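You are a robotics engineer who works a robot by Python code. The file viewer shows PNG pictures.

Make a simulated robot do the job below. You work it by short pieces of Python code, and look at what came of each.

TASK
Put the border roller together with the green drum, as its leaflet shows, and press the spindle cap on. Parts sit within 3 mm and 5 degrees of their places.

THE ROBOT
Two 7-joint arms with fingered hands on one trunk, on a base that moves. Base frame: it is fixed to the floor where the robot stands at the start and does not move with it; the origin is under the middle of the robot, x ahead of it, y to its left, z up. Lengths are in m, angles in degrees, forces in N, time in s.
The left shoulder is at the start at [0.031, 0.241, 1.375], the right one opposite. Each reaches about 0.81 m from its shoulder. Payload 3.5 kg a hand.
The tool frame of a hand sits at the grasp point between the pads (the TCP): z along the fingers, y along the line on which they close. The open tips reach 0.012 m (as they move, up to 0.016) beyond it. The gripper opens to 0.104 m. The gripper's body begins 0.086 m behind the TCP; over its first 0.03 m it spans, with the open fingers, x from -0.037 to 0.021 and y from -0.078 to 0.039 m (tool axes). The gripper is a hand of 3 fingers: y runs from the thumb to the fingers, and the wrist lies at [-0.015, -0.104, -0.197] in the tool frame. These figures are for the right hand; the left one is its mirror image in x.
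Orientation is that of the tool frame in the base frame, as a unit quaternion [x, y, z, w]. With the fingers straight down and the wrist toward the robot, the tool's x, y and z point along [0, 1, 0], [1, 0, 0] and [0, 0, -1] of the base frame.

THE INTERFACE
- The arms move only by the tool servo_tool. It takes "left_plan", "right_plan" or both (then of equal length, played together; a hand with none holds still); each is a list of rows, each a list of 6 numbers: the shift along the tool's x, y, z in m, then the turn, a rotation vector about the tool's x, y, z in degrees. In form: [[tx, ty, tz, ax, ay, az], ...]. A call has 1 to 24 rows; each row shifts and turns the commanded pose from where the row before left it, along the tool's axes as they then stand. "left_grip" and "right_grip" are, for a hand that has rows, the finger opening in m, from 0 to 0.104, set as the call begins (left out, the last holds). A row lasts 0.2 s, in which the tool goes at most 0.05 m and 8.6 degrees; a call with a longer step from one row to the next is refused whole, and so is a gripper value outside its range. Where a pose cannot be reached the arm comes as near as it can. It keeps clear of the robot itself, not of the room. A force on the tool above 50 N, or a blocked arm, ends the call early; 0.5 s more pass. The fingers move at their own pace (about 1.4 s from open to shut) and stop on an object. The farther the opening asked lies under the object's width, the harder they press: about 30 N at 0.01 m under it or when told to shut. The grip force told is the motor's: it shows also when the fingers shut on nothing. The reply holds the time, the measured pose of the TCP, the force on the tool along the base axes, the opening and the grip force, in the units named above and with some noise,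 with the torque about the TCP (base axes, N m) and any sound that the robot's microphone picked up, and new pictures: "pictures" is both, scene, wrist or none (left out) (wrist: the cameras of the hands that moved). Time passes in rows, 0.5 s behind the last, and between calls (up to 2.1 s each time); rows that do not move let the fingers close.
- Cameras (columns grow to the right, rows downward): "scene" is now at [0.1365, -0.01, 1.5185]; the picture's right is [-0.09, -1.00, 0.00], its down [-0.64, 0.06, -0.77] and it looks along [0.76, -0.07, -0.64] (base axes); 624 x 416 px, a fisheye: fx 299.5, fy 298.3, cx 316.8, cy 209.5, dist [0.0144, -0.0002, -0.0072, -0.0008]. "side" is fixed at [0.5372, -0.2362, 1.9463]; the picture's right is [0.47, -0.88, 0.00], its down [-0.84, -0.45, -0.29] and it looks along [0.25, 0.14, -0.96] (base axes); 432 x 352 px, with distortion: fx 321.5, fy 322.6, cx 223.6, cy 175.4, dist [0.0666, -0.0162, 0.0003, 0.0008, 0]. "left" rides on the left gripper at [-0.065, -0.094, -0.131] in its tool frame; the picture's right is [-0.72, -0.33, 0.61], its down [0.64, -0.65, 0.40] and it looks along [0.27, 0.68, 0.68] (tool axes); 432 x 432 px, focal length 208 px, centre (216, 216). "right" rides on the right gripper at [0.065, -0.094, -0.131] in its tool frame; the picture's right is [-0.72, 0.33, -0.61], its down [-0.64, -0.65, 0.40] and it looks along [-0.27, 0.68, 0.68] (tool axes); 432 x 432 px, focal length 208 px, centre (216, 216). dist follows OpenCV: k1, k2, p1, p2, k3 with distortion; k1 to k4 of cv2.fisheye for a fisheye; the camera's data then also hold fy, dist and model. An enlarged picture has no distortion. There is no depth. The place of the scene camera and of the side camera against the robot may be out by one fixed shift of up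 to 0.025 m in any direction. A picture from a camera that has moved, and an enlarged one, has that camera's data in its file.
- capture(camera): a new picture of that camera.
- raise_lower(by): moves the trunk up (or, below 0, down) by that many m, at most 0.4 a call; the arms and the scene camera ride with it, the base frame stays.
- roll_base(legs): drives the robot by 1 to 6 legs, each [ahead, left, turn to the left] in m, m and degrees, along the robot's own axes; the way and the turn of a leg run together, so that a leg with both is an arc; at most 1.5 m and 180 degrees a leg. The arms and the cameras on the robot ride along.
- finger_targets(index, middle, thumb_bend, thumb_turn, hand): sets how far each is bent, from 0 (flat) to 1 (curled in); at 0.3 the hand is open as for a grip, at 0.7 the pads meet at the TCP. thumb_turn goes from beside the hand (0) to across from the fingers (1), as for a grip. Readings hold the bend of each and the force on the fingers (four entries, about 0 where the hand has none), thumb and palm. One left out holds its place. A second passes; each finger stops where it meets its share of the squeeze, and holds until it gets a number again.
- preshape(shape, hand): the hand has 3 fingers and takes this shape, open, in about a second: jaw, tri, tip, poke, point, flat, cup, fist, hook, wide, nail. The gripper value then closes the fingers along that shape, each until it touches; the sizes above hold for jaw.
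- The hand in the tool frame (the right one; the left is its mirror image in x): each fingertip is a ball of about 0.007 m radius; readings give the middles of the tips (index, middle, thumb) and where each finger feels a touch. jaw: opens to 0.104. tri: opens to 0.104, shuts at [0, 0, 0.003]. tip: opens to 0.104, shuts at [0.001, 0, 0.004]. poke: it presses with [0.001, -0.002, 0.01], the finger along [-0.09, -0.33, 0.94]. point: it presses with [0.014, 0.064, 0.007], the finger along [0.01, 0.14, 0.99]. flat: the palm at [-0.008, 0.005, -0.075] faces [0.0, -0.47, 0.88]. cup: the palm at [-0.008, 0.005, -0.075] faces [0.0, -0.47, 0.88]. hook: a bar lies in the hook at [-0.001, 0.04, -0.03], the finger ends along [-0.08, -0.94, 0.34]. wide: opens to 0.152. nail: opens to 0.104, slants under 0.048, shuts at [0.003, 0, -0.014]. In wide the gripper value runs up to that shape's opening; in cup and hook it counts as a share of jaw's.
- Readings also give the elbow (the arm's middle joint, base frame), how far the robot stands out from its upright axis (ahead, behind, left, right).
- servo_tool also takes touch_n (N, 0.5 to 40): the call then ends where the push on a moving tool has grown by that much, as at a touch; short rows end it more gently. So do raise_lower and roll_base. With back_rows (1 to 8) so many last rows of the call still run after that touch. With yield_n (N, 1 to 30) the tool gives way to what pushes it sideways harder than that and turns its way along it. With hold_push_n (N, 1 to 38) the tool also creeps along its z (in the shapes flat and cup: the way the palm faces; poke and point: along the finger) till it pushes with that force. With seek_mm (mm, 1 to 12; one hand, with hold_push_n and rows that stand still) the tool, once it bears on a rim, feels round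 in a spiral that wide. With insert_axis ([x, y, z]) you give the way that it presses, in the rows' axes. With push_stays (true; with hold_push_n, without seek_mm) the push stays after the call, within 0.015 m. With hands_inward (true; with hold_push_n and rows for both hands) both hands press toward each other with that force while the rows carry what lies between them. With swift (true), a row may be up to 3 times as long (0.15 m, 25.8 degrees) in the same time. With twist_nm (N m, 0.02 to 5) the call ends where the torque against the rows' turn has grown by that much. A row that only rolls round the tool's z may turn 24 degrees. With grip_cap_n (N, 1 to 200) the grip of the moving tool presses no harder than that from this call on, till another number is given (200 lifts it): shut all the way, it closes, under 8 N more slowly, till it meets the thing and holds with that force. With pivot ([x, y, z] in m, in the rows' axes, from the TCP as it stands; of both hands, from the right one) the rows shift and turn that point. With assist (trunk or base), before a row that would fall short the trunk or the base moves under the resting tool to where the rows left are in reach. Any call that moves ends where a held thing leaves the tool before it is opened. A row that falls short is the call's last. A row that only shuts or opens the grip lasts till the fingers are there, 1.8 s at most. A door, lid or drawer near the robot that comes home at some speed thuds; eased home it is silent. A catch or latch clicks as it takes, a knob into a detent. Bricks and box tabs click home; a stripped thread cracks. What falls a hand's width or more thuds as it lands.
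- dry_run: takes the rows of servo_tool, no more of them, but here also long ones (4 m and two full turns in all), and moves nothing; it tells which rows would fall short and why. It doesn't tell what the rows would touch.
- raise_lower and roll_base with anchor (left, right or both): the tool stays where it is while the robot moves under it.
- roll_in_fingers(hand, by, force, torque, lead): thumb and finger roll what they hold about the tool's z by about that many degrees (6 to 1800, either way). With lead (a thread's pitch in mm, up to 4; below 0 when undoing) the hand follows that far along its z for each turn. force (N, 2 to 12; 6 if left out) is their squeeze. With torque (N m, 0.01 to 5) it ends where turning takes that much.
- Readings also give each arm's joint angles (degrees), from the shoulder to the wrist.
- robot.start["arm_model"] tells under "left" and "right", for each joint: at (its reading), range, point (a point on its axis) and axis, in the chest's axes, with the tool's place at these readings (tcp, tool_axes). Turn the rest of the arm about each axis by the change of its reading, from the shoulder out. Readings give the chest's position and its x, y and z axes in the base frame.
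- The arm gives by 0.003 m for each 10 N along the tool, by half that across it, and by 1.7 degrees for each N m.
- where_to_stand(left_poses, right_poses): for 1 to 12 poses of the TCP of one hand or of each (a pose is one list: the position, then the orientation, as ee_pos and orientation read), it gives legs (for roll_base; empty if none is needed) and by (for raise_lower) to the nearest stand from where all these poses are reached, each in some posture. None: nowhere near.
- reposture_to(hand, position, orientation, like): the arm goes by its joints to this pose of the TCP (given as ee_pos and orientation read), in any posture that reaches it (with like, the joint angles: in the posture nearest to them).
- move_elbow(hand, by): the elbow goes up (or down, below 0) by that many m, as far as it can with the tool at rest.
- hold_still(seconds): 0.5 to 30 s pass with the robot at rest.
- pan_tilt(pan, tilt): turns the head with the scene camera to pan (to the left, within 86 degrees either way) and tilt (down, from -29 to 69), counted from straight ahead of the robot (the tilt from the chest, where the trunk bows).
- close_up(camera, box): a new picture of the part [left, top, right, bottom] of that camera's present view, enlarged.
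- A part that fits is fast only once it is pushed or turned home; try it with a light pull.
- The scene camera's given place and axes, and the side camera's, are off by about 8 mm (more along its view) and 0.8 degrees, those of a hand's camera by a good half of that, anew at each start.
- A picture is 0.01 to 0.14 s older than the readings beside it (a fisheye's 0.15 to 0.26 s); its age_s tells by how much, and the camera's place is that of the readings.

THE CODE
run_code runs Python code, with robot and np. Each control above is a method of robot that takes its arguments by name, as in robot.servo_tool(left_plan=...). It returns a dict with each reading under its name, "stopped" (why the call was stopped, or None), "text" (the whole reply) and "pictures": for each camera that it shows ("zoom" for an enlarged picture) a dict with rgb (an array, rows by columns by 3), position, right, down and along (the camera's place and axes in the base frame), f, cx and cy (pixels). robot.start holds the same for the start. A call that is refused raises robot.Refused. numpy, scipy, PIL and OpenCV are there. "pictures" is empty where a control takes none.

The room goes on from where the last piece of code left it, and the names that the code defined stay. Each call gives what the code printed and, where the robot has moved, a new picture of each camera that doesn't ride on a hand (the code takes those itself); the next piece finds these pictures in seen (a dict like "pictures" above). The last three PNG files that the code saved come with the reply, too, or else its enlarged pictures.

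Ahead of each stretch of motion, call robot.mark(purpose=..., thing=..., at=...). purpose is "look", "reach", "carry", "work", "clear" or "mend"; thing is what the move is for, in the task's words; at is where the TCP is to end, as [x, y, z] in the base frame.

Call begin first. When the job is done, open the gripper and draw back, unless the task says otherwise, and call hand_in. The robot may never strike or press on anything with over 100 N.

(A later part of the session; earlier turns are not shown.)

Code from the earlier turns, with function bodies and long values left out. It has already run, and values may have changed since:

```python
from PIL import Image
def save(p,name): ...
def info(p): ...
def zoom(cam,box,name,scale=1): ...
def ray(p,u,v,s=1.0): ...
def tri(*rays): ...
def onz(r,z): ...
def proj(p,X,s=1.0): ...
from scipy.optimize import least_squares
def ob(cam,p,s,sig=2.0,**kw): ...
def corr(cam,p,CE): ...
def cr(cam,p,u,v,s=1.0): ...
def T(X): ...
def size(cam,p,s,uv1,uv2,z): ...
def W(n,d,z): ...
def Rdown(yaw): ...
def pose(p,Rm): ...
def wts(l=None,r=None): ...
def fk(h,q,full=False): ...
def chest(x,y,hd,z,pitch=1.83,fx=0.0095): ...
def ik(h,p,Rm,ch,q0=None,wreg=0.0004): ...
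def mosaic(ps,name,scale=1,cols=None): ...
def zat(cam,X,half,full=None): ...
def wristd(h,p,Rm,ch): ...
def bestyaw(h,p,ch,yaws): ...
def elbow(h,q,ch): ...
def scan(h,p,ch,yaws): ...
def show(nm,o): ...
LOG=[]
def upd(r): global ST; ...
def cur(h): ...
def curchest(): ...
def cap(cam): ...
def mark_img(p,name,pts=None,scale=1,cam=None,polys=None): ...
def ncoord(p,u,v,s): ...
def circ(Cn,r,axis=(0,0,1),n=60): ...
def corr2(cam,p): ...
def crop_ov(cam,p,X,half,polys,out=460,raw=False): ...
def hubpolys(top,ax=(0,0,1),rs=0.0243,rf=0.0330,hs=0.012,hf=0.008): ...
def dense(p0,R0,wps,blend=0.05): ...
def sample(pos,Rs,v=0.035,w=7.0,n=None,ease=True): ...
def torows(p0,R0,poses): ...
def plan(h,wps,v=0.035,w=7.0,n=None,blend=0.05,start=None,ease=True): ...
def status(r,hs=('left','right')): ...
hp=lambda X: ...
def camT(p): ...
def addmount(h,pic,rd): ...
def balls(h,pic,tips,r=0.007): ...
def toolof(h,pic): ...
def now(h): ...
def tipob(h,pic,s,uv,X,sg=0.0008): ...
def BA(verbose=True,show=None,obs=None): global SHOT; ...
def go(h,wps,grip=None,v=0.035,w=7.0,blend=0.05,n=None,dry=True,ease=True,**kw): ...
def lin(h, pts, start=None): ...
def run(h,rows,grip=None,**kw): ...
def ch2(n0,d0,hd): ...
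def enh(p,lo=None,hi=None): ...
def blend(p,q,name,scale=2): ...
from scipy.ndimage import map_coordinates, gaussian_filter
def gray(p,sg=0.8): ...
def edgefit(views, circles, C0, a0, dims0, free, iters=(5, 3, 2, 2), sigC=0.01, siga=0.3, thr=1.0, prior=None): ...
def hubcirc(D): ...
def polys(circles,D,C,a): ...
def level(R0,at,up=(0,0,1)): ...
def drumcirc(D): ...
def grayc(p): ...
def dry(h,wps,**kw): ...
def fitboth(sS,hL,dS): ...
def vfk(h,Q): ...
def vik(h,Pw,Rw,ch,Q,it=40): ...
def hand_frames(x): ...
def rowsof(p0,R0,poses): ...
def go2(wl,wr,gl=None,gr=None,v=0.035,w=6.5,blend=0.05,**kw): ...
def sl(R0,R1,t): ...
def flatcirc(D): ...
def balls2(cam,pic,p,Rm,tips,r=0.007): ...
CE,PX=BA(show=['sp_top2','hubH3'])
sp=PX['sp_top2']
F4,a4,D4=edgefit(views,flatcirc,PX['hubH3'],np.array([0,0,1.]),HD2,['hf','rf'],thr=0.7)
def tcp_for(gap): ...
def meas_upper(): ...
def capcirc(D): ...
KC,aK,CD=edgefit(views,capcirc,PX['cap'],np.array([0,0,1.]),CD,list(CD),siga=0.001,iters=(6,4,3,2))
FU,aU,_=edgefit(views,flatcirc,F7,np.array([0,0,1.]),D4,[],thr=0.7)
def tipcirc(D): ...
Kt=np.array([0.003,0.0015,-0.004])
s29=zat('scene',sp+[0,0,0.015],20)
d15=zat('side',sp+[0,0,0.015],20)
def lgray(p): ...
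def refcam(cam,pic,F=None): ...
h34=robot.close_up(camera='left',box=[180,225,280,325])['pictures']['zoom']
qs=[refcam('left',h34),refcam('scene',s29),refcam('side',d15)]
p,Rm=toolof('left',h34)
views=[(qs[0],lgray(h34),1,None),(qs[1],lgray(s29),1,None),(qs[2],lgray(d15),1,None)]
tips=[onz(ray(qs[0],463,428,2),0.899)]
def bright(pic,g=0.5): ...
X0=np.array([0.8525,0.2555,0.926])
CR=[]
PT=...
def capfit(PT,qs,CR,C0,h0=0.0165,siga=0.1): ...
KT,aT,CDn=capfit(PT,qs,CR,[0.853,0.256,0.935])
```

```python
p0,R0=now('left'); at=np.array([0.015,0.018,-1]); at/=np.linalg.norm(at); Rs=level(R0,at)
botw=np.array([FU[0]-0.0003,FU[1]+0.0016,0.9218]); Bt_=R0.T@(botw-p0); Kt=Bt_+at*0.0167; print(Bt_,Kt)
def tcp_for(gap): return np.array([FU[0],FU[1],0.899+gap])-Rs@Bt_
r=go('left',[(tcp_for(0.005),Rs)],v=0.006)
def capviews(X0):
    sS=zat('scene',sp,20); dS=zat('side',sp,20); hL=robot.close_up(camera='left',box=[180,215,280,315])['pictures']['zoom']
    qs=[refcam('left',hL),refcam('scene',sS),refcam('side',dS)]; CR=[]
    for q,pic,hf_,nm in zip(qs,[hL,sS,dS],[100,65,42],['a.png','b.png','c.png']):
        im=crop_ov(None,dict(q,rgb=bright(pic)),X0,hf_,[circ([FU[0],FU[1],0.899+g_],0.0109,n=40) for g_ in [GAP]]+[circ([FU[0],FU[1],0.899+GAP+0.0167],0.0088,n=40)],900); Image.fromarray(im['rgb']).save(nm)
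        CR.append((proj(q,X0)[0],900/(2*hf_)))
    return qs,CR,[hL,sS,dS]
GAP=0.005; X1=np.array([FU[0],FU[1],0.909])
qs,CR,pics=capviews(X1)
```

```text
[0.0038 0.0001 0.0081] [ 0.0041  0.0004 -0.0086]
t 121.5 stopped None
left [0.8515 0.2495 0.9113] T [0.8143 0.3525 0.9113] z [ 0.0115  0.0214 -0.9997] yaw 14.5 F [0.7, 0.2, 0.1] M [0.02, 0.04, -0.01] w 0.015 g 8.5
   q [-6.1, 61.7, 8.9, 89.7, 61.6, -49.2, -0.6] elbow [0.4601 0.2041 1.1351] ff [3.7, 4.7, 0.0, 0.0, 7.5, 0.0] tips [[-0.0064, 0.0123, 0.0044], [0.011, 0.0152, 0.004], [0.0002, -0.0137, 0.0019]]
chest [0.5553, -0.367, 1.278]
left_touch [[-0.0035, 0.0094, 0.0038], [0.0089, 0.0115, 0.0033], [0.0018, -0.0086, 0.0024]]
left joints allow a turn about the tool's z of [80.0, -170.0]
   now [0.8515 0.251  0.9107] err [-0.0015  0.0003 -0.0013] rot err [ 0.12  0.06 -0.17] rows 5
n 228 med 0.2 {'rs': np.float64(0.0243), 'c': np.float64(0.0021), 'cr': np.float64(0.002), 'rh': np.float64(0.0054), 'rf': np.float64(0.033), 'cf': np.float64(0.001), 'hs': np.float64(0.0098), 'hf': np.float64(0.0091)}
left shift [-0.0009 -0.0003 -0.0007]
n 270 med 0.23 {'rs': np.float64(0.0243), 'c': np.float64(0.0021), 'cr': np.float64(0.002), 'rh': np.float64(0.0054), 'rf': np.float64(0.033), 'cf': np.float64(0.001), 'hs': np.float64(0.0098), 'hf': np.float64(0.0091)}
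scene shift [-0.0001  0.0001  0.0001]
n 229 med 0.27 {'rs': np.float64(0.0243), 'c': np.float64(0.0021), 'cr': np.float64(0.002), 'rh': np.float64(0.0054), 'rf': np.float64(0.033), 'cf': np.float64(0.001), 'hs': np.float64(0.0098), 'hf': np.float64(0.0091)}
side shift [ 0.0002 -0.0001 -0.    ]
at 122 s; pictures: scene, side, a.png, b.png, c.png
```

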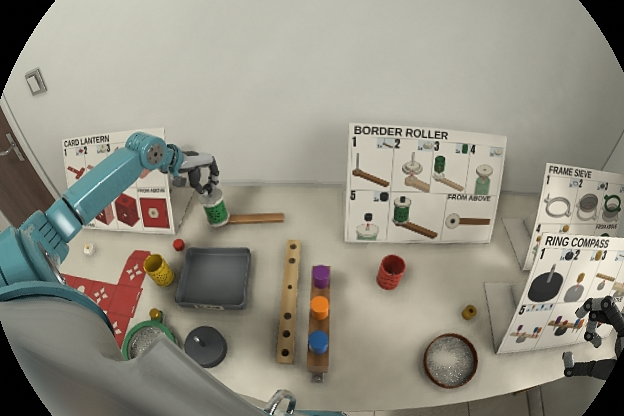

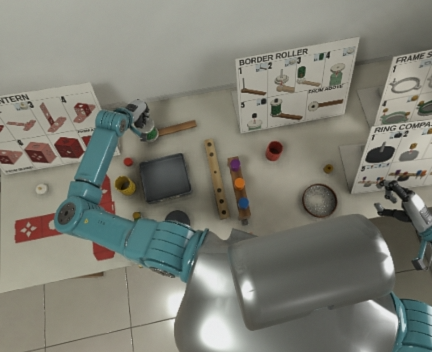

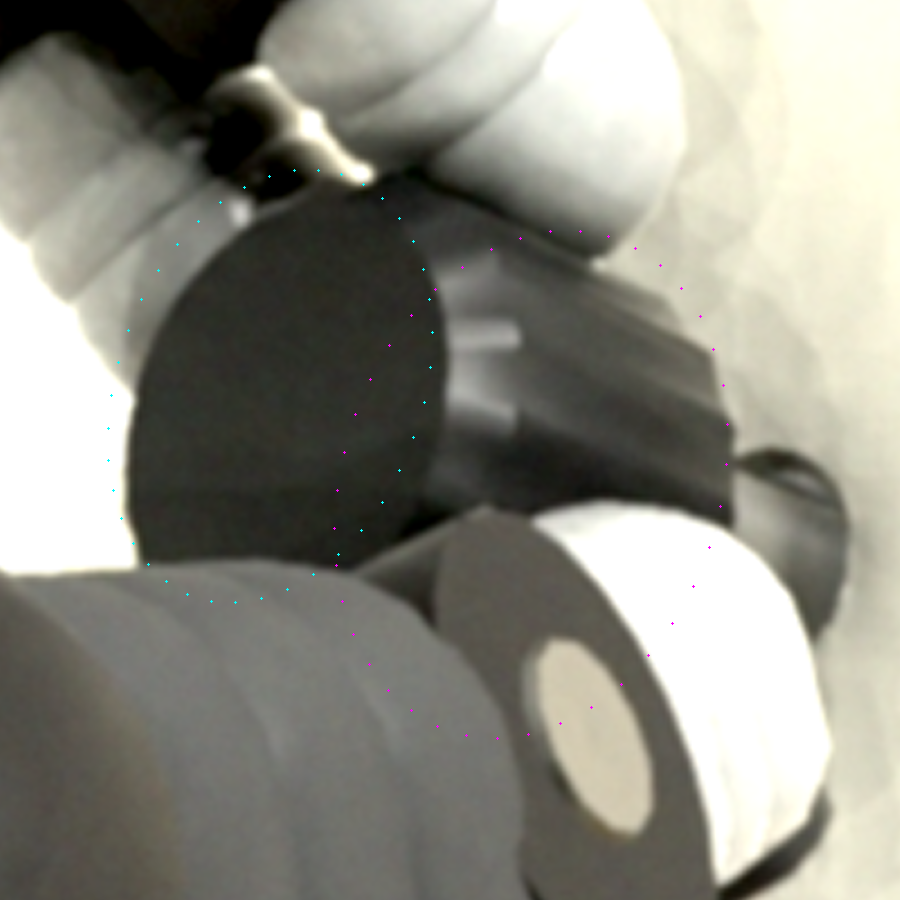

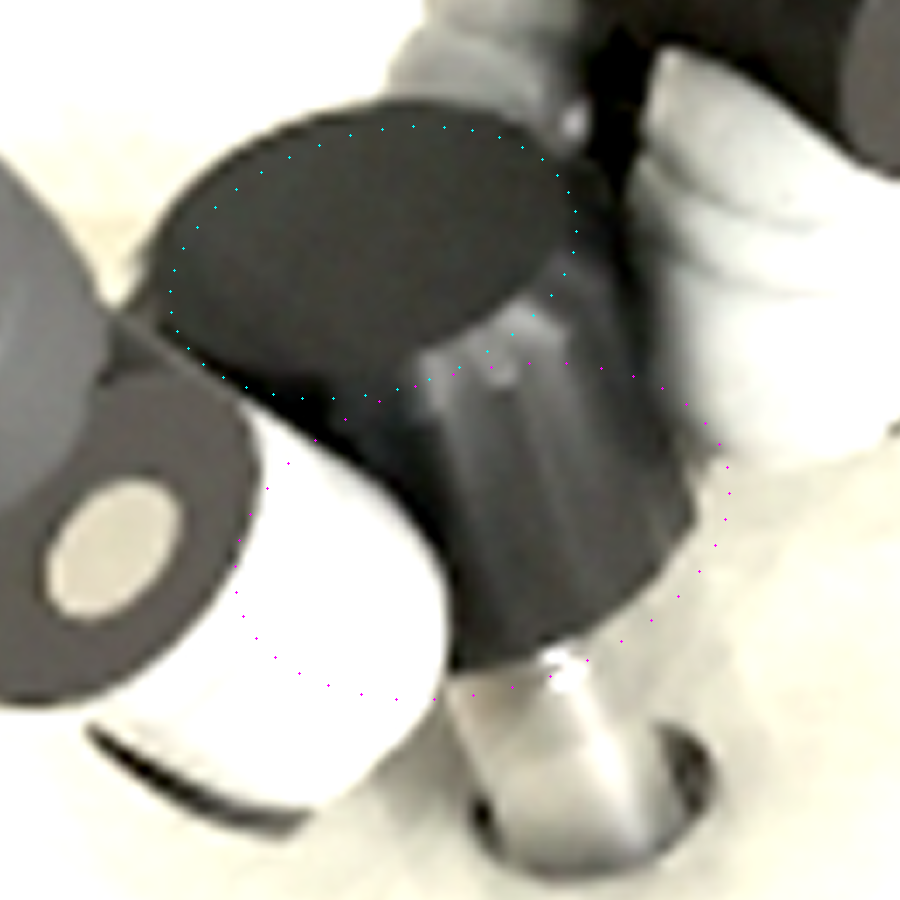

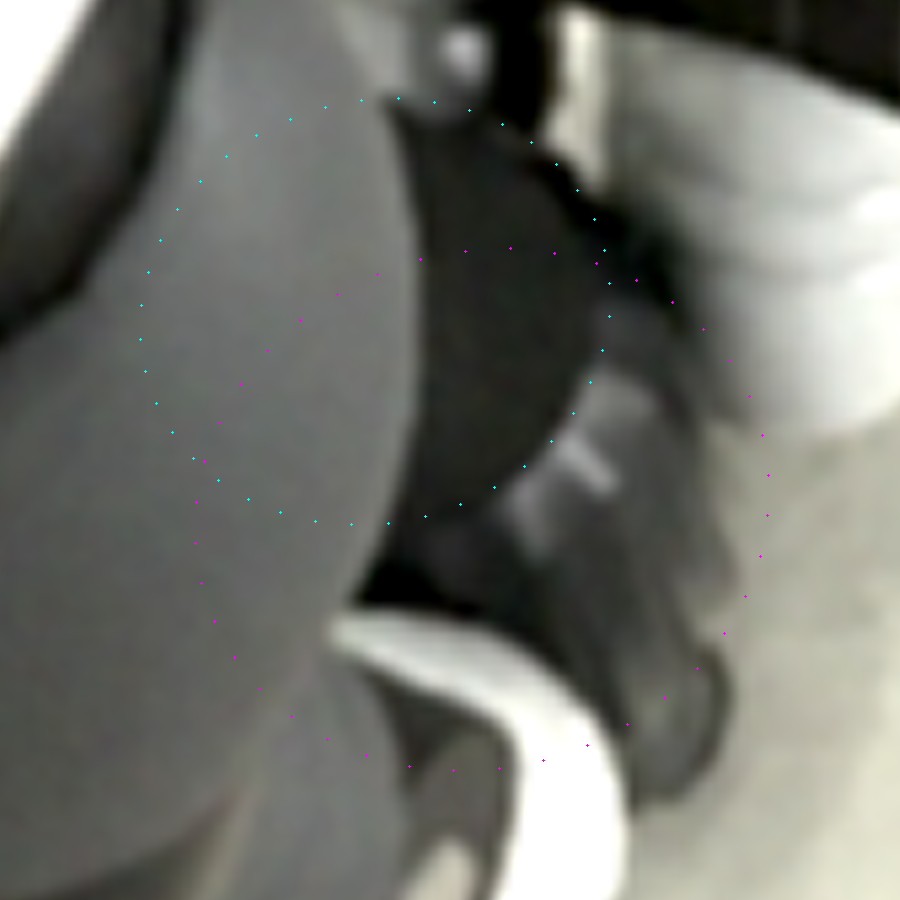

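```python
PT=[(0,0,[(127,480),(134,400),(165,320),(210,262),(268,220),(332,200),(395,222),(430,275),(447,350),(443,430),(427,490),(137,555)]),
(0,2,[(668,300),(712,355),(735,428),(735,515)]),
(1,0,[(157,240),(205,180),(285,128),(405,100),(490,112),(552,160),(562,225),(520,298),(425,350),(345,372),(250,375)]),
(1,2,[(455,676),(540,648),(610,610),(665,560),(697,518)]),
(2,0,[(597,300),(588,375),(555,435),(505,485),(440,515),(555,195),(490,135)]),
(2,2,[(735,585),(697,630)])]
KT,aT,CDn=capfit(PT,qs,CR,[FU[0],FU[1],0.921],siga=0.03)
bt=KT-aT*CDn['h']-[FU[0],FU[1],0.899]; print(KT,aT,CDn,'bottom-tip',bt)
```

```text
rms 3.4170696115802244 sd [0.0002 0.0004 0.0006 0.0298 0.0226 0.0004 0.0002]
[0.8512 0.2539 0.922 ] [0.0332 0.0007 0.9994] {'rt': np.float64(0.008671742918030589), 'r': np.float64(0.010875505090441507), 'c': np.float64(0.0021775117152867908), 'h': np.float64(0.015737479462284445)} bottom-tip [-0.0015 -0.0007  0.0073]
at 122 s; pictures: none, as the robot has not moved
```

```python
p0,R0=now('left'); c_=np.array([0.0012,0.0003,0])
rows=lin('left',[(p0+c_+[0,0,-0.003],None,2),(p0+c_+[0,0,-0.017],None,14)])
r=run('left',rows,touch_n=4)
pt,_=now('left'); print('gone down',pt-p0)
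GAP=0.0065+(pt-p0)[2]; X1=np.array([FU[0],FU[1],0.902]); qs,CR,pics=capviews(X1)
```

```text
t 125.0 stopped None
left [0.8543 0.2494 0.8957] T [0.8164 0.3544 0.8957] z [ 0.0115  0.0214 -0.9997] yaw 14.7 F [-0.5, -1.7, 1.6] M [-0.01, 0.02, 0.01] w 0.0159 g 8.8
   q [-3.9, 60.2, 6.4, 87.1, 61.1, -47.7, -2.2] elbow [0.4599 0.21   1.1281] ff [3.4, 4.3, 0.1, 0.0, 8.5, 0.0] tips [[-0.0064, 0.0123, 0.0044], [0.0115, 0.0145, 0.0028], [-0.0005, -0.0143, 0.0017]]
chest [0.5552, -0.3674, 1.278]
left_touch [[-0.0028, 0.0083, 0.0034], [0.0096, 0.0102, 0.0029], [0.0007, -0.0107, 0.0044]]
left joints allow a turn about the tool's z of [70.0, -160.0]
   now [0.8536 0.2528 0.8961] [ 0.0117  0.0209 -0.9997]
gone down [ 0.0021  0.0018 -0.0146]
n 234 med 0.24 {'rs': np.float64(0.0243), 'c': np.float64(0.0021), 'cr': np.float64(0.002), 'rh': np.float64(0.0054), 'rf': np.float64(0.033), 'cf': np.float64(0.001), 'hs': np.float64(0.0098), 'hf': np.float64(0.0091)}
left shift [-0.0006  0.0006  0.0001]
n 249 med 0.23 {'rs': np.float64(0.0243), 'c': np.float64(0.0021), 'cr': np.float64(0.002), 'rh': np.float64(0.0054), 'rf': np.float64(0.033), 'cf': np.float64(0.001), 'hs': np.float64(0.0098), 'hf': np.float64(0.0091)}
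scene shift [ 0. -0. -0.]
n 238 med 0.25 {'rs': np.float64(0.0243), 'c': np.float64(0.0021), 'cr': np.float64(0.002), 'rh': np.float64(0.0054), 'rf': np.float64(0.033), 'cf': np.float64(0.001), 'hs': np.float64(0.0098), 'hf': np.float64(0.0091)}
side shift [0.0004 0.     0.0001]
at 125 s; pictures: scene, side, a.png, b.png, c.png
```

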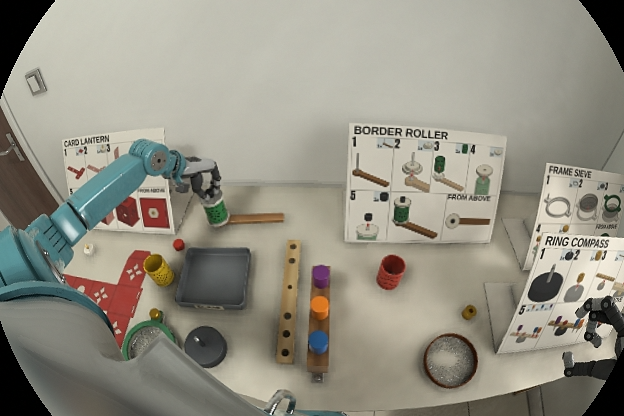

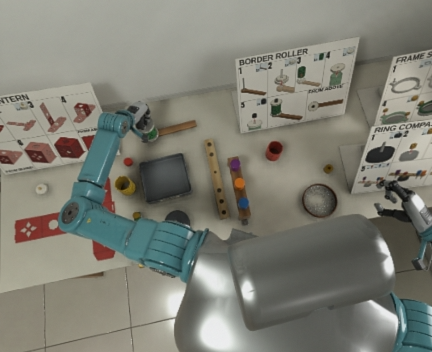

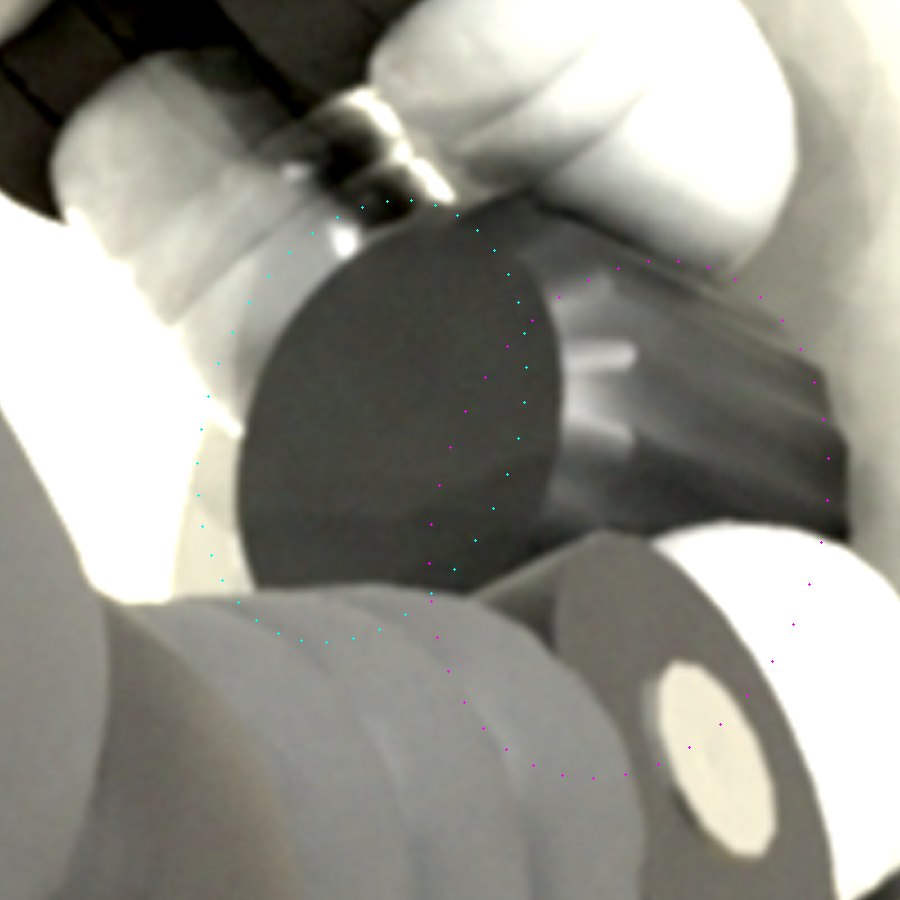

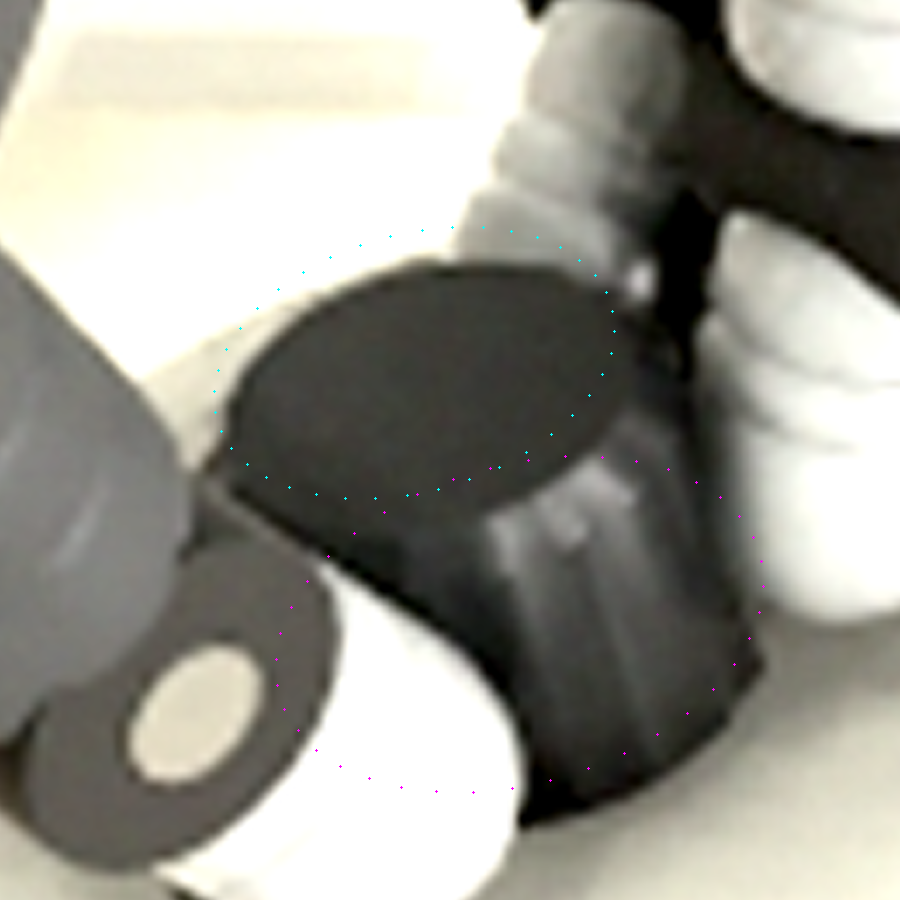

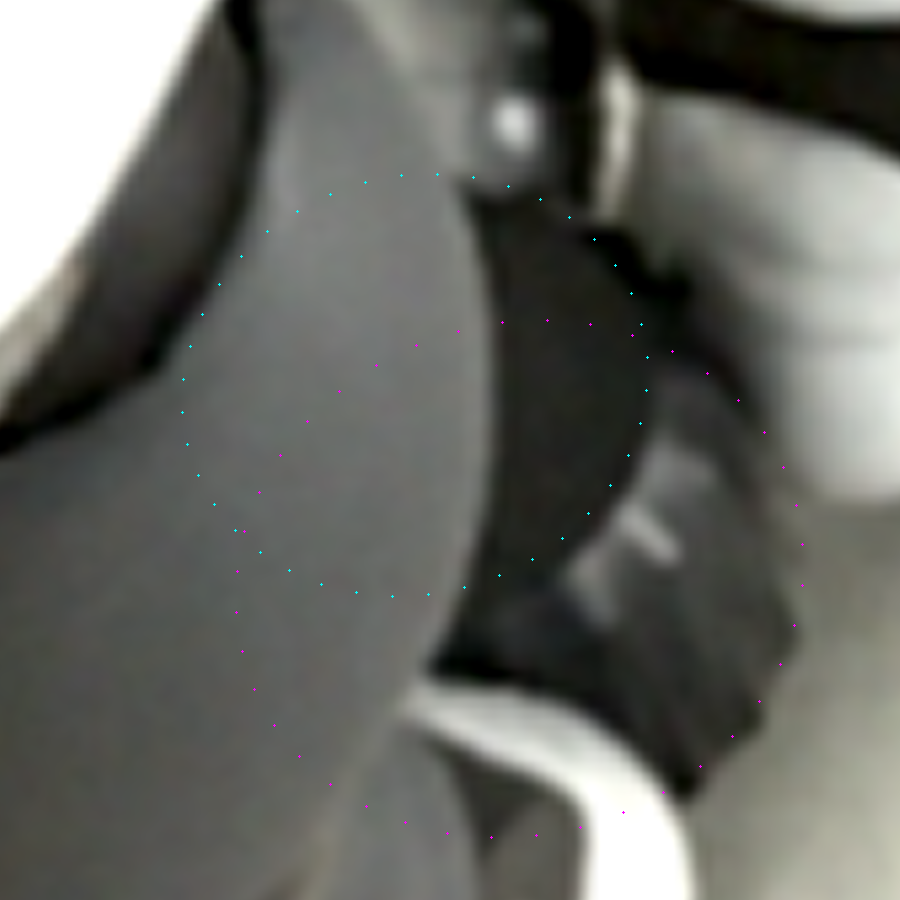

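```python
print([l for l in LOG[-1]['text'].split('\n') if 'sound' in l or 'click' in l])
p0,R0=now('left')
robot.mark(purpose='reach',thing='spindle cap, to press it',at=[float(FU[0]),float(FU[1]),0.917])
rows=lin('left',[(p0+[0,0,0.0005],None,1),(p0+[0,0,0.005],None,1),(p0+[0,0,0.022],None,1),(p0+[0,0,0.038],None,1),(p0+[0,0,0.044],None,1)])
r=run('left',rows,grip=0.04)
r=upd(robot.preshape(shape='poke',hand='left')); status(r,['left'])
GAP=-0.010; X1=np.array([FU[0],FU[1],0.898])
def capviews2(X0,gap,box=[205,235,305,335]):
    sS=zat('scene',sp,20); dS=zat('side',sp,20); hL=zat('left',X0,50)
    qs=[refcam('left',hL),refcam('scene',sS),refcam('side',dS)]; CR=[]
    for q,pic,hf_,nm in zip(qs,[hL,sS,dS],[80,65,42],['a.png','b.png','c.png']):
        im=crop_ov(None,dict(q,rgb=bright(pic)),X0,hf_,[circ([FU[0],FU[1],0.899+gap],0.0109,n=40),circ([FU[0],FU[1],0.899+gap+0.0167],0.0088,n=40)],900); Image.fromarray(im['rgb']).save(nm)
        CR.append((proj(q,X0)[0],900/(2*hf_)))
    return qs,CR,[hL,sS,dS]
qsA,CRA,picsA=capviews2(X1,-0.010)
```

```text
[]
t 127.4 stopped None
left [0.8526 0.2499 0.9398] T [0.8154 0.3529 0.9398] z [ 0.0115  0.0214 -0.9997] yaw 14.7 F [-0.4, 0.5, 0.0] M [0.01, 0.0, -0.04] w 0.0417 g 0.0
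   q [-7.4, 64.2, 12.1, 92.2, 63.1, -52.0, 1.1] elbow [0.4634 0.1947 1.148 ] ff [0.1, 0.0, 0.1, 0.0, 0.1, 0.1] tips [[-0.0064, 0.0274, 0.0044], [0.0104, 0.0275, 0.0038], [-0.0001, -0.0279, 0.0024]]
chest [0.5553, -0.3671, 1.278]
left joints allow a turn about the tool's z of [80.0, -110.0]
   now [0.8523 0.2526 0.9387] [ 0.013   0.0206 -0.9997]
t 129.0 stopped None
left [0.8528 0.2498 0.9398] T [0.8155 0.3531 0.9398] z [ 0.0131  0.0202 -0.9997] yaw 14.5 F [0.9, 0.0, 0.6] M [-0.01, 0.0, -0.02] w 0.0 g 0.0
   q [-7.4, 64.2, 12.1, 92.2, 63.2, -52.0, 1.0] elbow [0.4634 0.1947 1.148 ] ff [0.0, 0.0, 0.1, 0.0, 0.1, 0.0] tips [[-0.0022, 0.0044, 0.0041], [0.0085, -0.0039, -0.0444], [-0.0112, 0.0019, -0.0379]]
chest [0.5553, -0.3671, 1.278]
n 242 med 0.24 {'rs': np.float64(0.0243), 'c': np.float64(0.0021), 'cr': np.float64(0.002), 'rh': np.float64(0.0054), 'rf': np.float64(0.033), 'cf': np.float64(0.001), 'hs': np.float64(0.0098), 'hf': np.float64(0.0091)}
left shift [-0.0007  0.0008  0.0001]
n 274 med 0.22 {'rs': np.float64(0.0243), 'c': np.float64(0.0021), 'cr': np.float64(0.002), 'rh': np.float64(0.0054), 'rf': np.float64(0.033), 'cf': np.float64(0.001), 'hs': np.float64(0.0098), 'hf': np.float64(0.0091)}
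scene shift [-0.  0.  0.]
n 232 med 0.32 {'rs': np.float64(0.0243), 'c': np.float64(0.0021), 'cr': np.float64(0.002), 'rh': np.float64(0.0054), 'rf': np.float64(0.033), 'cf': np.float64(0.001), 'hs': np.float64(0.0098), 'hf': np.float64(0.0091)}
side shift [0.0003 0.0006 0.0003]
at 129 s; pictures: scene, side, a.png, b.png, c.png
```

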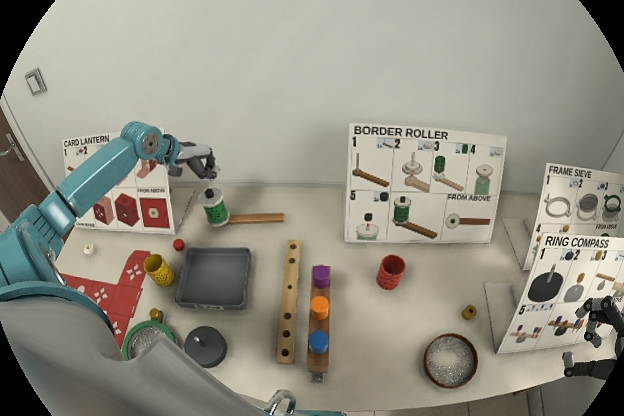

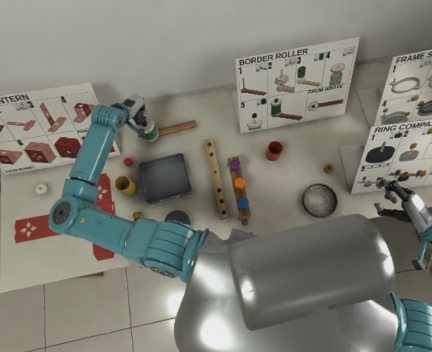

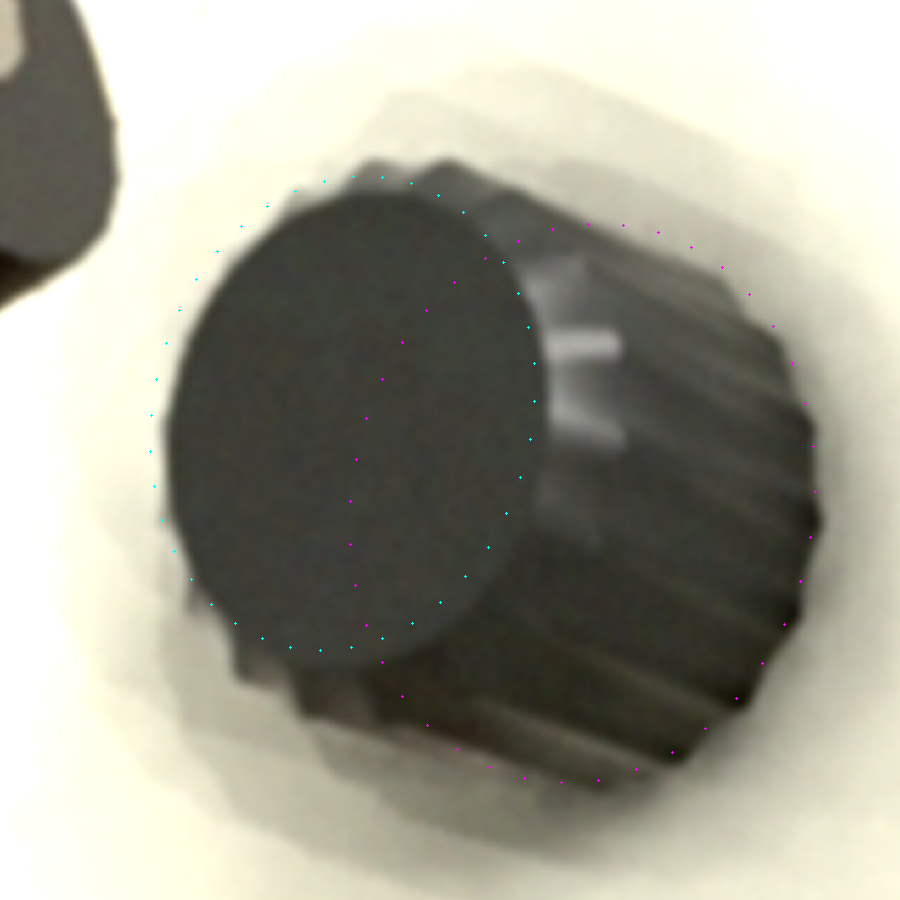

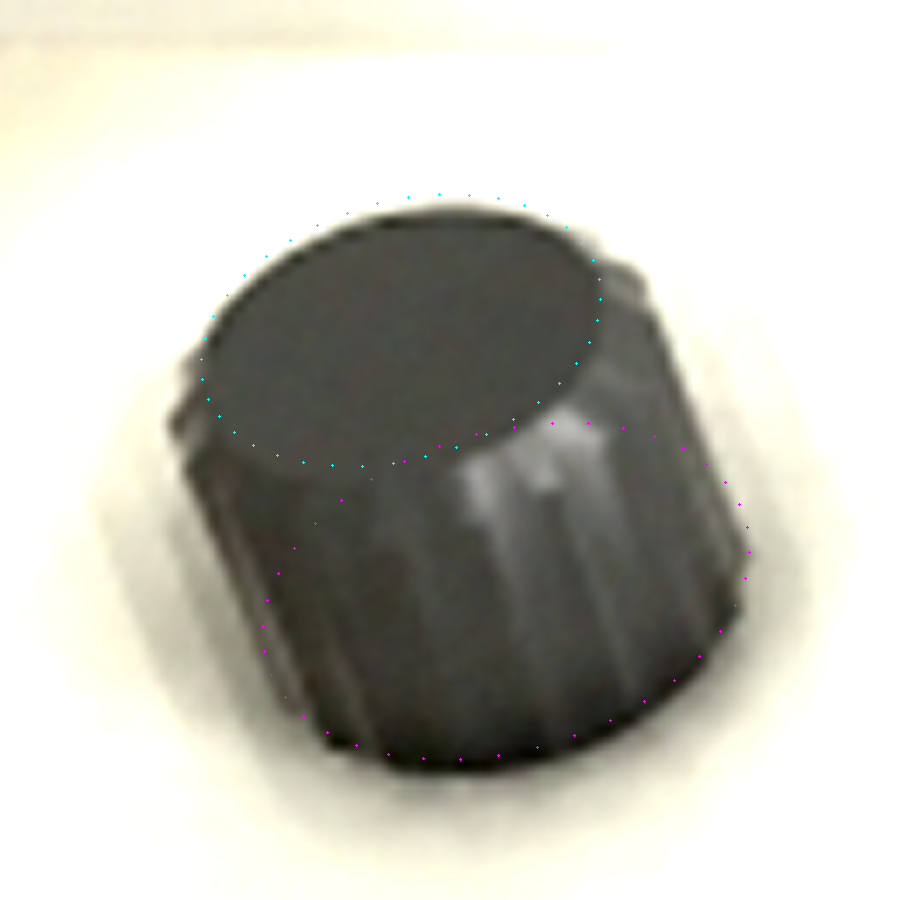

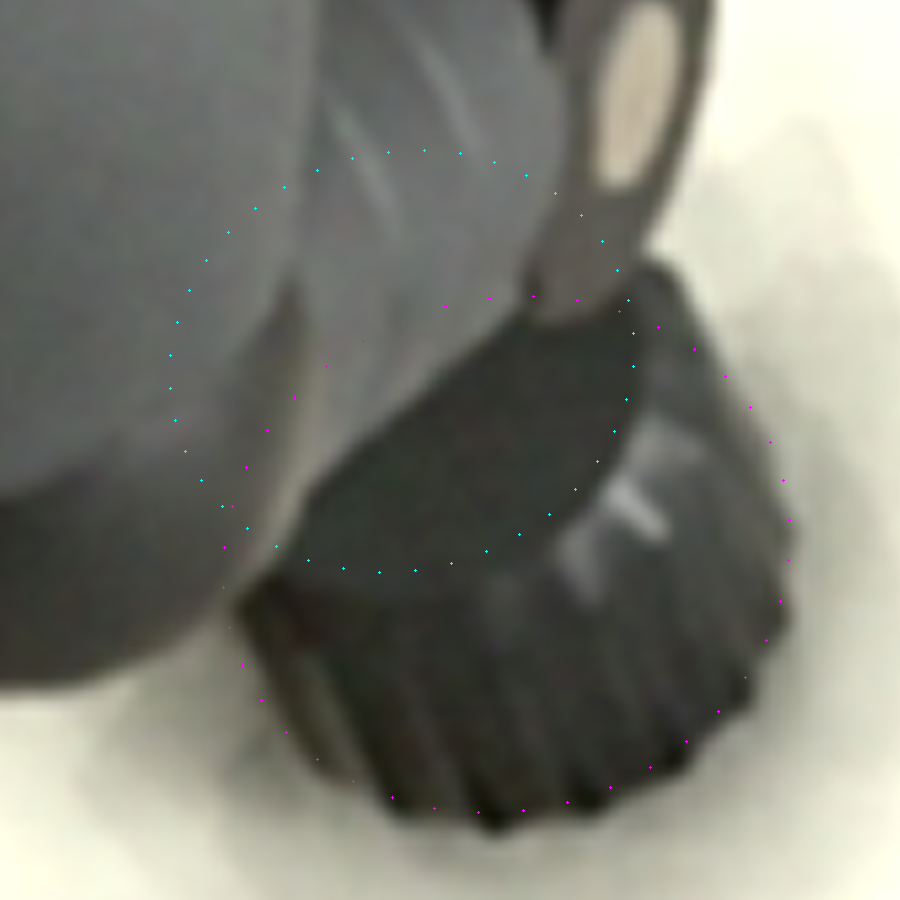

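```python
fd=np.array([0.09,-0.33,0.94]); fd/=np.linalg.norm(fd)
Rp=level(Rdown(15),-fd); ball=np.array([-0.0016,0.0042,0.004])
top=np.array([FU[0],FU[1],0.905])
tg=top+[0,0,0.0075+0.006]-Rp@ball
robot.mark(purpose='work',thing='spindle cap, pressed on',at=[float(x) for x in tg-[0,0,0.007]])
r=go('left',[(tg+[0,0,0.004],sl(now('left')[1],Rp,0.9)),(tg,Rp)],v=0.012,w=5.5)
p,Rm=now('left'); print('ball-top',p+Rm@ball-top)
s30=zat('scene',sp,20); h35=zat('left',top,45); d16=zat('side',sp,20)
mosaic([crop_ov('scene',s30,top,110,[circ(top+[0,0,0.0135],0.007,top-s30['position'],24),circ(top,0.0088,n=24)],460),crop_ov('left',h35,top,200,[circ(top+[0,0,0.0135],0.007,top-h35['position'],24),circ(top,0.0088,n=24)],460),crop_ov('side',d16,top,80,[circ(top+[0,0,0.0135],0.007,top-d16['position'],24),circ(top,0.0088,n=24)],460)],'m.png')
```

```text
t 130.8 stopped None
left [0.8478 0.2539 0.9202] T [0.8142 0.3468 0.9202] z [ 0.3439  0.0023 -0.939 ] yaw 16.1 F [-0.6, 0.0, 0.4] M [0.02, -0.07, 0.01] w 0.0 g 0.1
   q [-18.6, 51.0, 24.6, 91.1, 76.0, -33.4, -19.9] elbow [0.4034 0.2025 1.1006] ff [0.0, 0.0, 0.0, 0.1, 0.0, 0.1] tips [[-0.0014, -0.0007, 0.0028], [0.0086, -0.003, -0.0467], [-0.0055, -0.003, -0.0415]]
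chest [0.5553, -0.367, 1.278]
left joints allow a turn about the tool's z of [140.0, -230.0]
   now [0.8472 0.2549 0.9206] err [ 0.0005 -0.0002 -0.0002] rot err [0.   0.04 0.26] rows 6
ball-top [ 0.0005 -0.0002  0.0133]
at 131 s; pictures: scene, side, m.png
```

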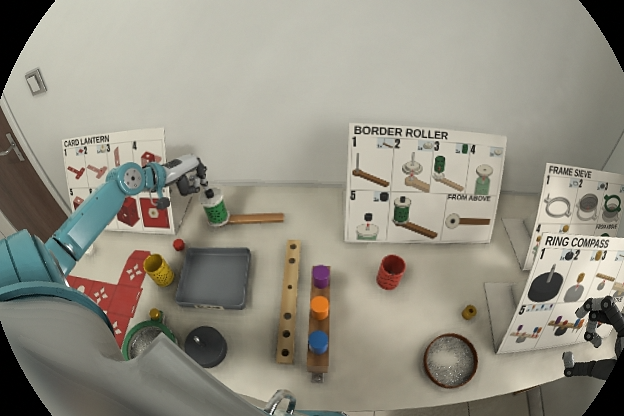

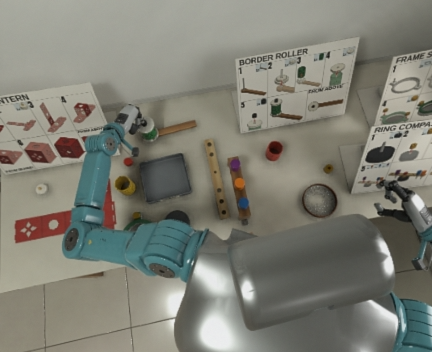

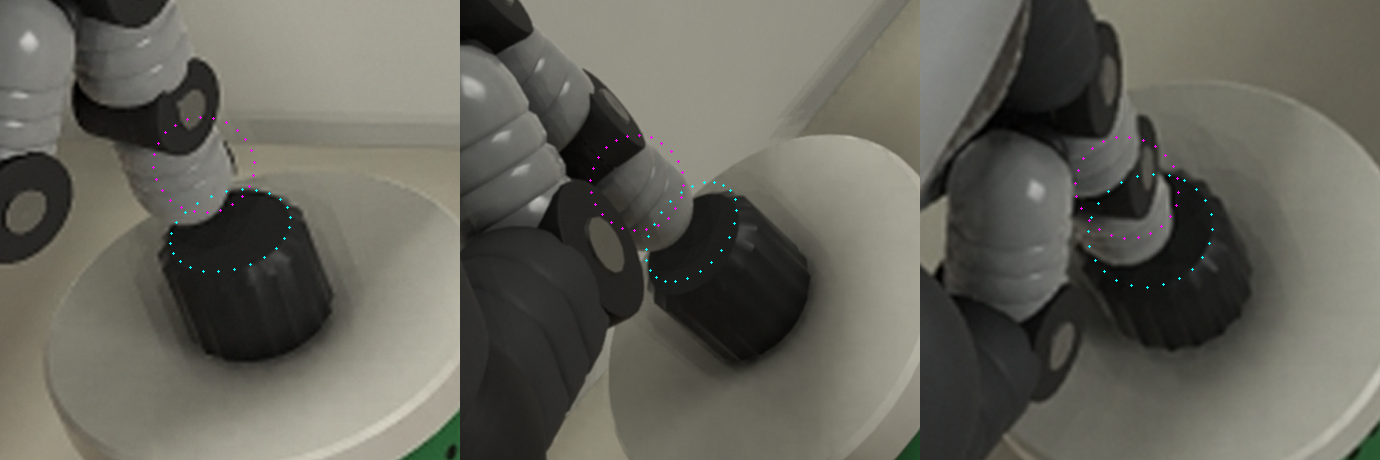

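```python
ball=np.array([-0.0014,0.0,0.003]); p0,R0=now('left'); b0=p0+R0@ball; c_=top-b0; c_[2]=0; print(c_,b0-top)
rows=lin('left',[(p0+c_+[0,0,-0.003],None,2),(p0+c_+[0,0,-0.009],None,4),(p0+c_+[0,0,-0.027],None,18)])
r=run('left',rows,touch_n=25); print(r['text'])
s31=zat('scene',sp,20); h36=zat('left',top,45); d17=zat('side',sp,20)
mosaic([crop_ov('scene',s31,top,110,[circ(top,0.0088,n=24)],460),crop_ov('left',h36,top,200,[circ(top,0.0088,n=24)],460),crop_ov('side',d17,top,80,[circ(top,0.0088,n=24)],460)],'m.png')
```

```text
[0.0037 0.0011 0.    ] [-0.0037 -0.0011  0.0129]
t 136.1 stopped None
left [0.8537 0.2554 0.9111] T [0.8197 0.3494 0.9111] z [ 0.3647  0.0081 -0.9311] yaw 16.2 F [-3.4, -0.8, 22.6] M [-0.07, -0.12, -0.03] w 0.0 g 0.0
   q [-15.7, 49.8, 22.0, 87.6, 78.5, -31.3, -24.6] elbow [0.4067 0.2097 1.0908] ff [22.2, 0.0, 0.1, 0.1, 0.0, 0.0] tips [[-0.0014, -0.0007, 0.0028], [0.0086, -0.003, -0.0467], [-0.0055, -0.003, -0.0415]]
chest [0.5527, -0.3698, 1.2763]
left_touch [[-0.0022, 0.002, 0.0097], None, None]
left joints allow a turn about the tool's z of [90.0, 0.0]
heard snap
   now [0.8542 0.2576 0.9086] [ 0.3645  0.0079 -0.9312]
t: 136.1
left_ee_pos: [0.8537, 0.2554, 0.9111]
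left_orientation: [0.597, 0.781, 0.116, 0.145]
left_ft_force: [-3.4, -0.8, 22.6]
left_torque: [-0.07, -0.12, -0.03]
left_width: 0.0
left_gripper_force: 0.0
left_shape: poke
left_bend: [0.71, 0.93, 1.0, 1.0]
left_finger forces: [22.2, 0.0, 0.1, 0.1, 0.0, 0.0]
left_fingertips: [[-0.0014, -0.0007, 0.0028], [0.0086, -0.003, -0.0467], [-0.0055, -0.003, -0.0415]]
left_touch: [[-0.0022, 0.002, 0.0097], -, -]
left_joint angles: [-15.7, 49.8, 22.0, 87.6, 78.5, -31.3, -24.6]
left_elbow: [0.4468, 0.0988, 1.0908]
right_ee_pos: [0.9095, -0.5034, 1.0995]
right_orientation: [0.225, 0.851, 0.47, -0.059]
right_ft_force: [0.0, -0.3, 0.5]
right_torque: [-0.01, -0.03, 0.01]
right_width: 0.0528
right_gripper_force: 0.2
right_shape: nail
right_bend: [0.56, 0.93, 0.38, 1.0]
right_finger forces: [0.0, 0.1, 0.1, 0.1, 0.0, 0.0]
right_fingertips: [[-0.0002, 0.0328, -0.0102], [-0.0089, -0.0038, -0.0474], [0.0004, -0.034, -0.0119]]
right_joint angles: [-21.3, 51.2, 14.0, 128.1, 133.6, -37.9, -59.3]
right_elbow: [0.6056, -0.8453, 1.0966]
left joints allow a turn about the tool's z of: [90.0, 0.0]
trunk travel left (down, up): [-0.371, 0.383]
robot x, y, heading: [0.5267, -0.3735, 10.8]
stands out: [0.467, 0.24, 0.625, 0.557]
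chest position: [0.5527, -0.3698, 1.2763]
chest axes: [[0.98, 0.184, -0.0758], [-0.1844, 0.9828, 0.0017], [0.0748, 0.0123, 0.9971]]
head pan, tilt: [32.0, 48.0]
heard: snap
at 136 s; pictures: scene, side, m.png
```

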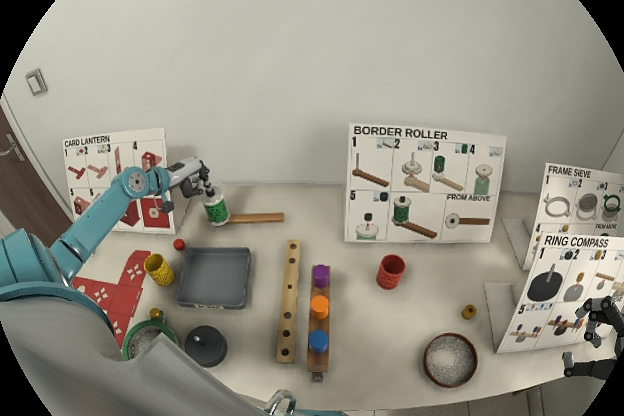

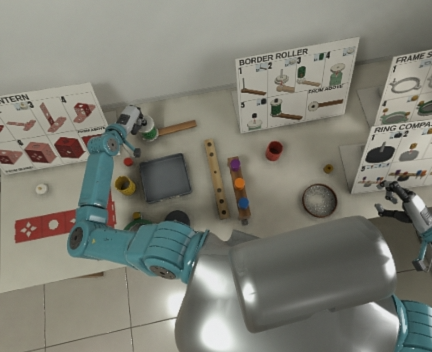

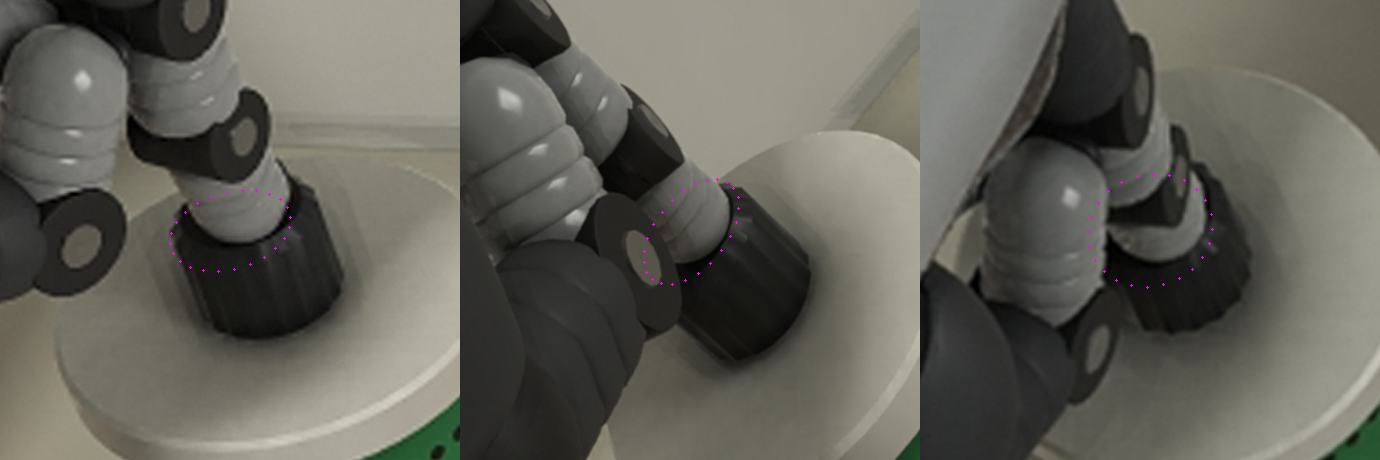

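```python
pc=p0+c_+[0,0,-0.027]   # commanded pose after the press
first=[(pc+[0,0,z],R0) for z in [0.004,0.009,0.014,0.019,0.026,0.040,0.062]]
pend=W(0.66,0.33,1.02)
_,rest=plan('left',[(pc+[0,0,0.10],R0),(pend,R0)],start=first[-1],v=0.035,ease=False)
pe,Re=rest[-1]; pp,_=rest[-2]; rest=rest[:-1]+[(pp+(pe-pp)*0.65,Re),(pe,Re)]
rows=torows(pc,R0,first+rest); t=robot.dry_run(left_plan=rows)['text']; print(t); assert t.startswith('every')
robot.mark(purpose='clear',thing='border roller',at=[float(x) for x in pend])
r=run('left',rows)
r=upd(robot.preshape(shape='jaw',hand='left')); status(r)
sF=zat('scene',sp-[0,0,0.04],20); dF=zat('side',sp-[0,0,0.04],20); hF=zat('left',sp-[0,0,0.04],60)
mark_img(sF,'a.png',None,1.5); mark_img(dF,'b.png',None,2); mark_img(hF,'c.png',None,2)
```

```text
every row is in reach
left fingertips at the last pose, as now bent (base frame): [[0.719, 0.164, 1.018], [0.697, 0.174, 1.063], [0.703, 0.16, 1.059]]
t 139.4 stopped None
left [0.719  0.1662 1.0202] T [0.6591 0.3319 1.0202] z [ 0.3465  0.0027 -0.938 ] yaw 16.1 F [0.0, -0.1, 1.3] M [0.04, -0.02, 0.02] w 0.0 g 0.1
   q [-47.2, 31.0, 60.6, 129.5, 76.1, -50.2, -12.3] elbow [0.2521 0.1922 1.1133] ff [0.0, 0.0, 0.0, 0.0, 0.1, 0.1] tips [[-0.0017, 0.0006, 0.0028], [0.0086, -0.003, -0.0467], [-0.0055, -0.003, -0.0415]]
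chest [0.5536, -0.3667, 1.277]
left joints allow a turn about the tool's z of [190.0, -40.0]
   now [0.7185 0.1663 1.0203] [ 0.3439  0.0016 -0.939 ]
t 140.3 stopped None
left [0.7187 0.1666 1.0207] T [0.6591 0.3314 1.0207] z [ 0.3428  0.0007 -0.9394] yaw 16.1 F [0.0, 0.2, -0.1] M [-0.01, -0.01, -0.02] w 0.0966 g 0.0
   q [-47.1, 31.2, 60.6, 129.4, 76.2, -50.2, -12.3] elbow [0.2533 0.1924 1.1125] ff [0.1, 0.0, 0.1, 0.0, 0.0, 0.0] tips [[-0.005, 0.055, 0.0037], [0.0109, 0.0537, 0.0035], [-0.0018, -0.0562, 0.0025]]
right [ 0.9113 -0.5018  1.0994] T [0.3799 0.9685 1.0994] z [ 0.1109  0.8267 -0.5516] yaw 46.2 F [-0.4, 0.0, 0.4] M [0.01, -0.02, -0.01] w 0.0528 g 0.0
   q [-21.3, 51.2, 14.1, 128.1, 133.6, -37.9, -59.3] elbow [-0.0747  1.0372  1.0966] ff [0.0, 0.0, 0.0, 0.0, 0.0, 0.0] tips [[-0.0002, 0.0328, -0.0102], [-0.0089, -0.0038, -0.0474], [0.0004, -0.034, -0.0119]]
chest [0.5537, -0.3666, 1.277]
at 140 s; pictures: scene, side, a.png, b.png, c.png
```

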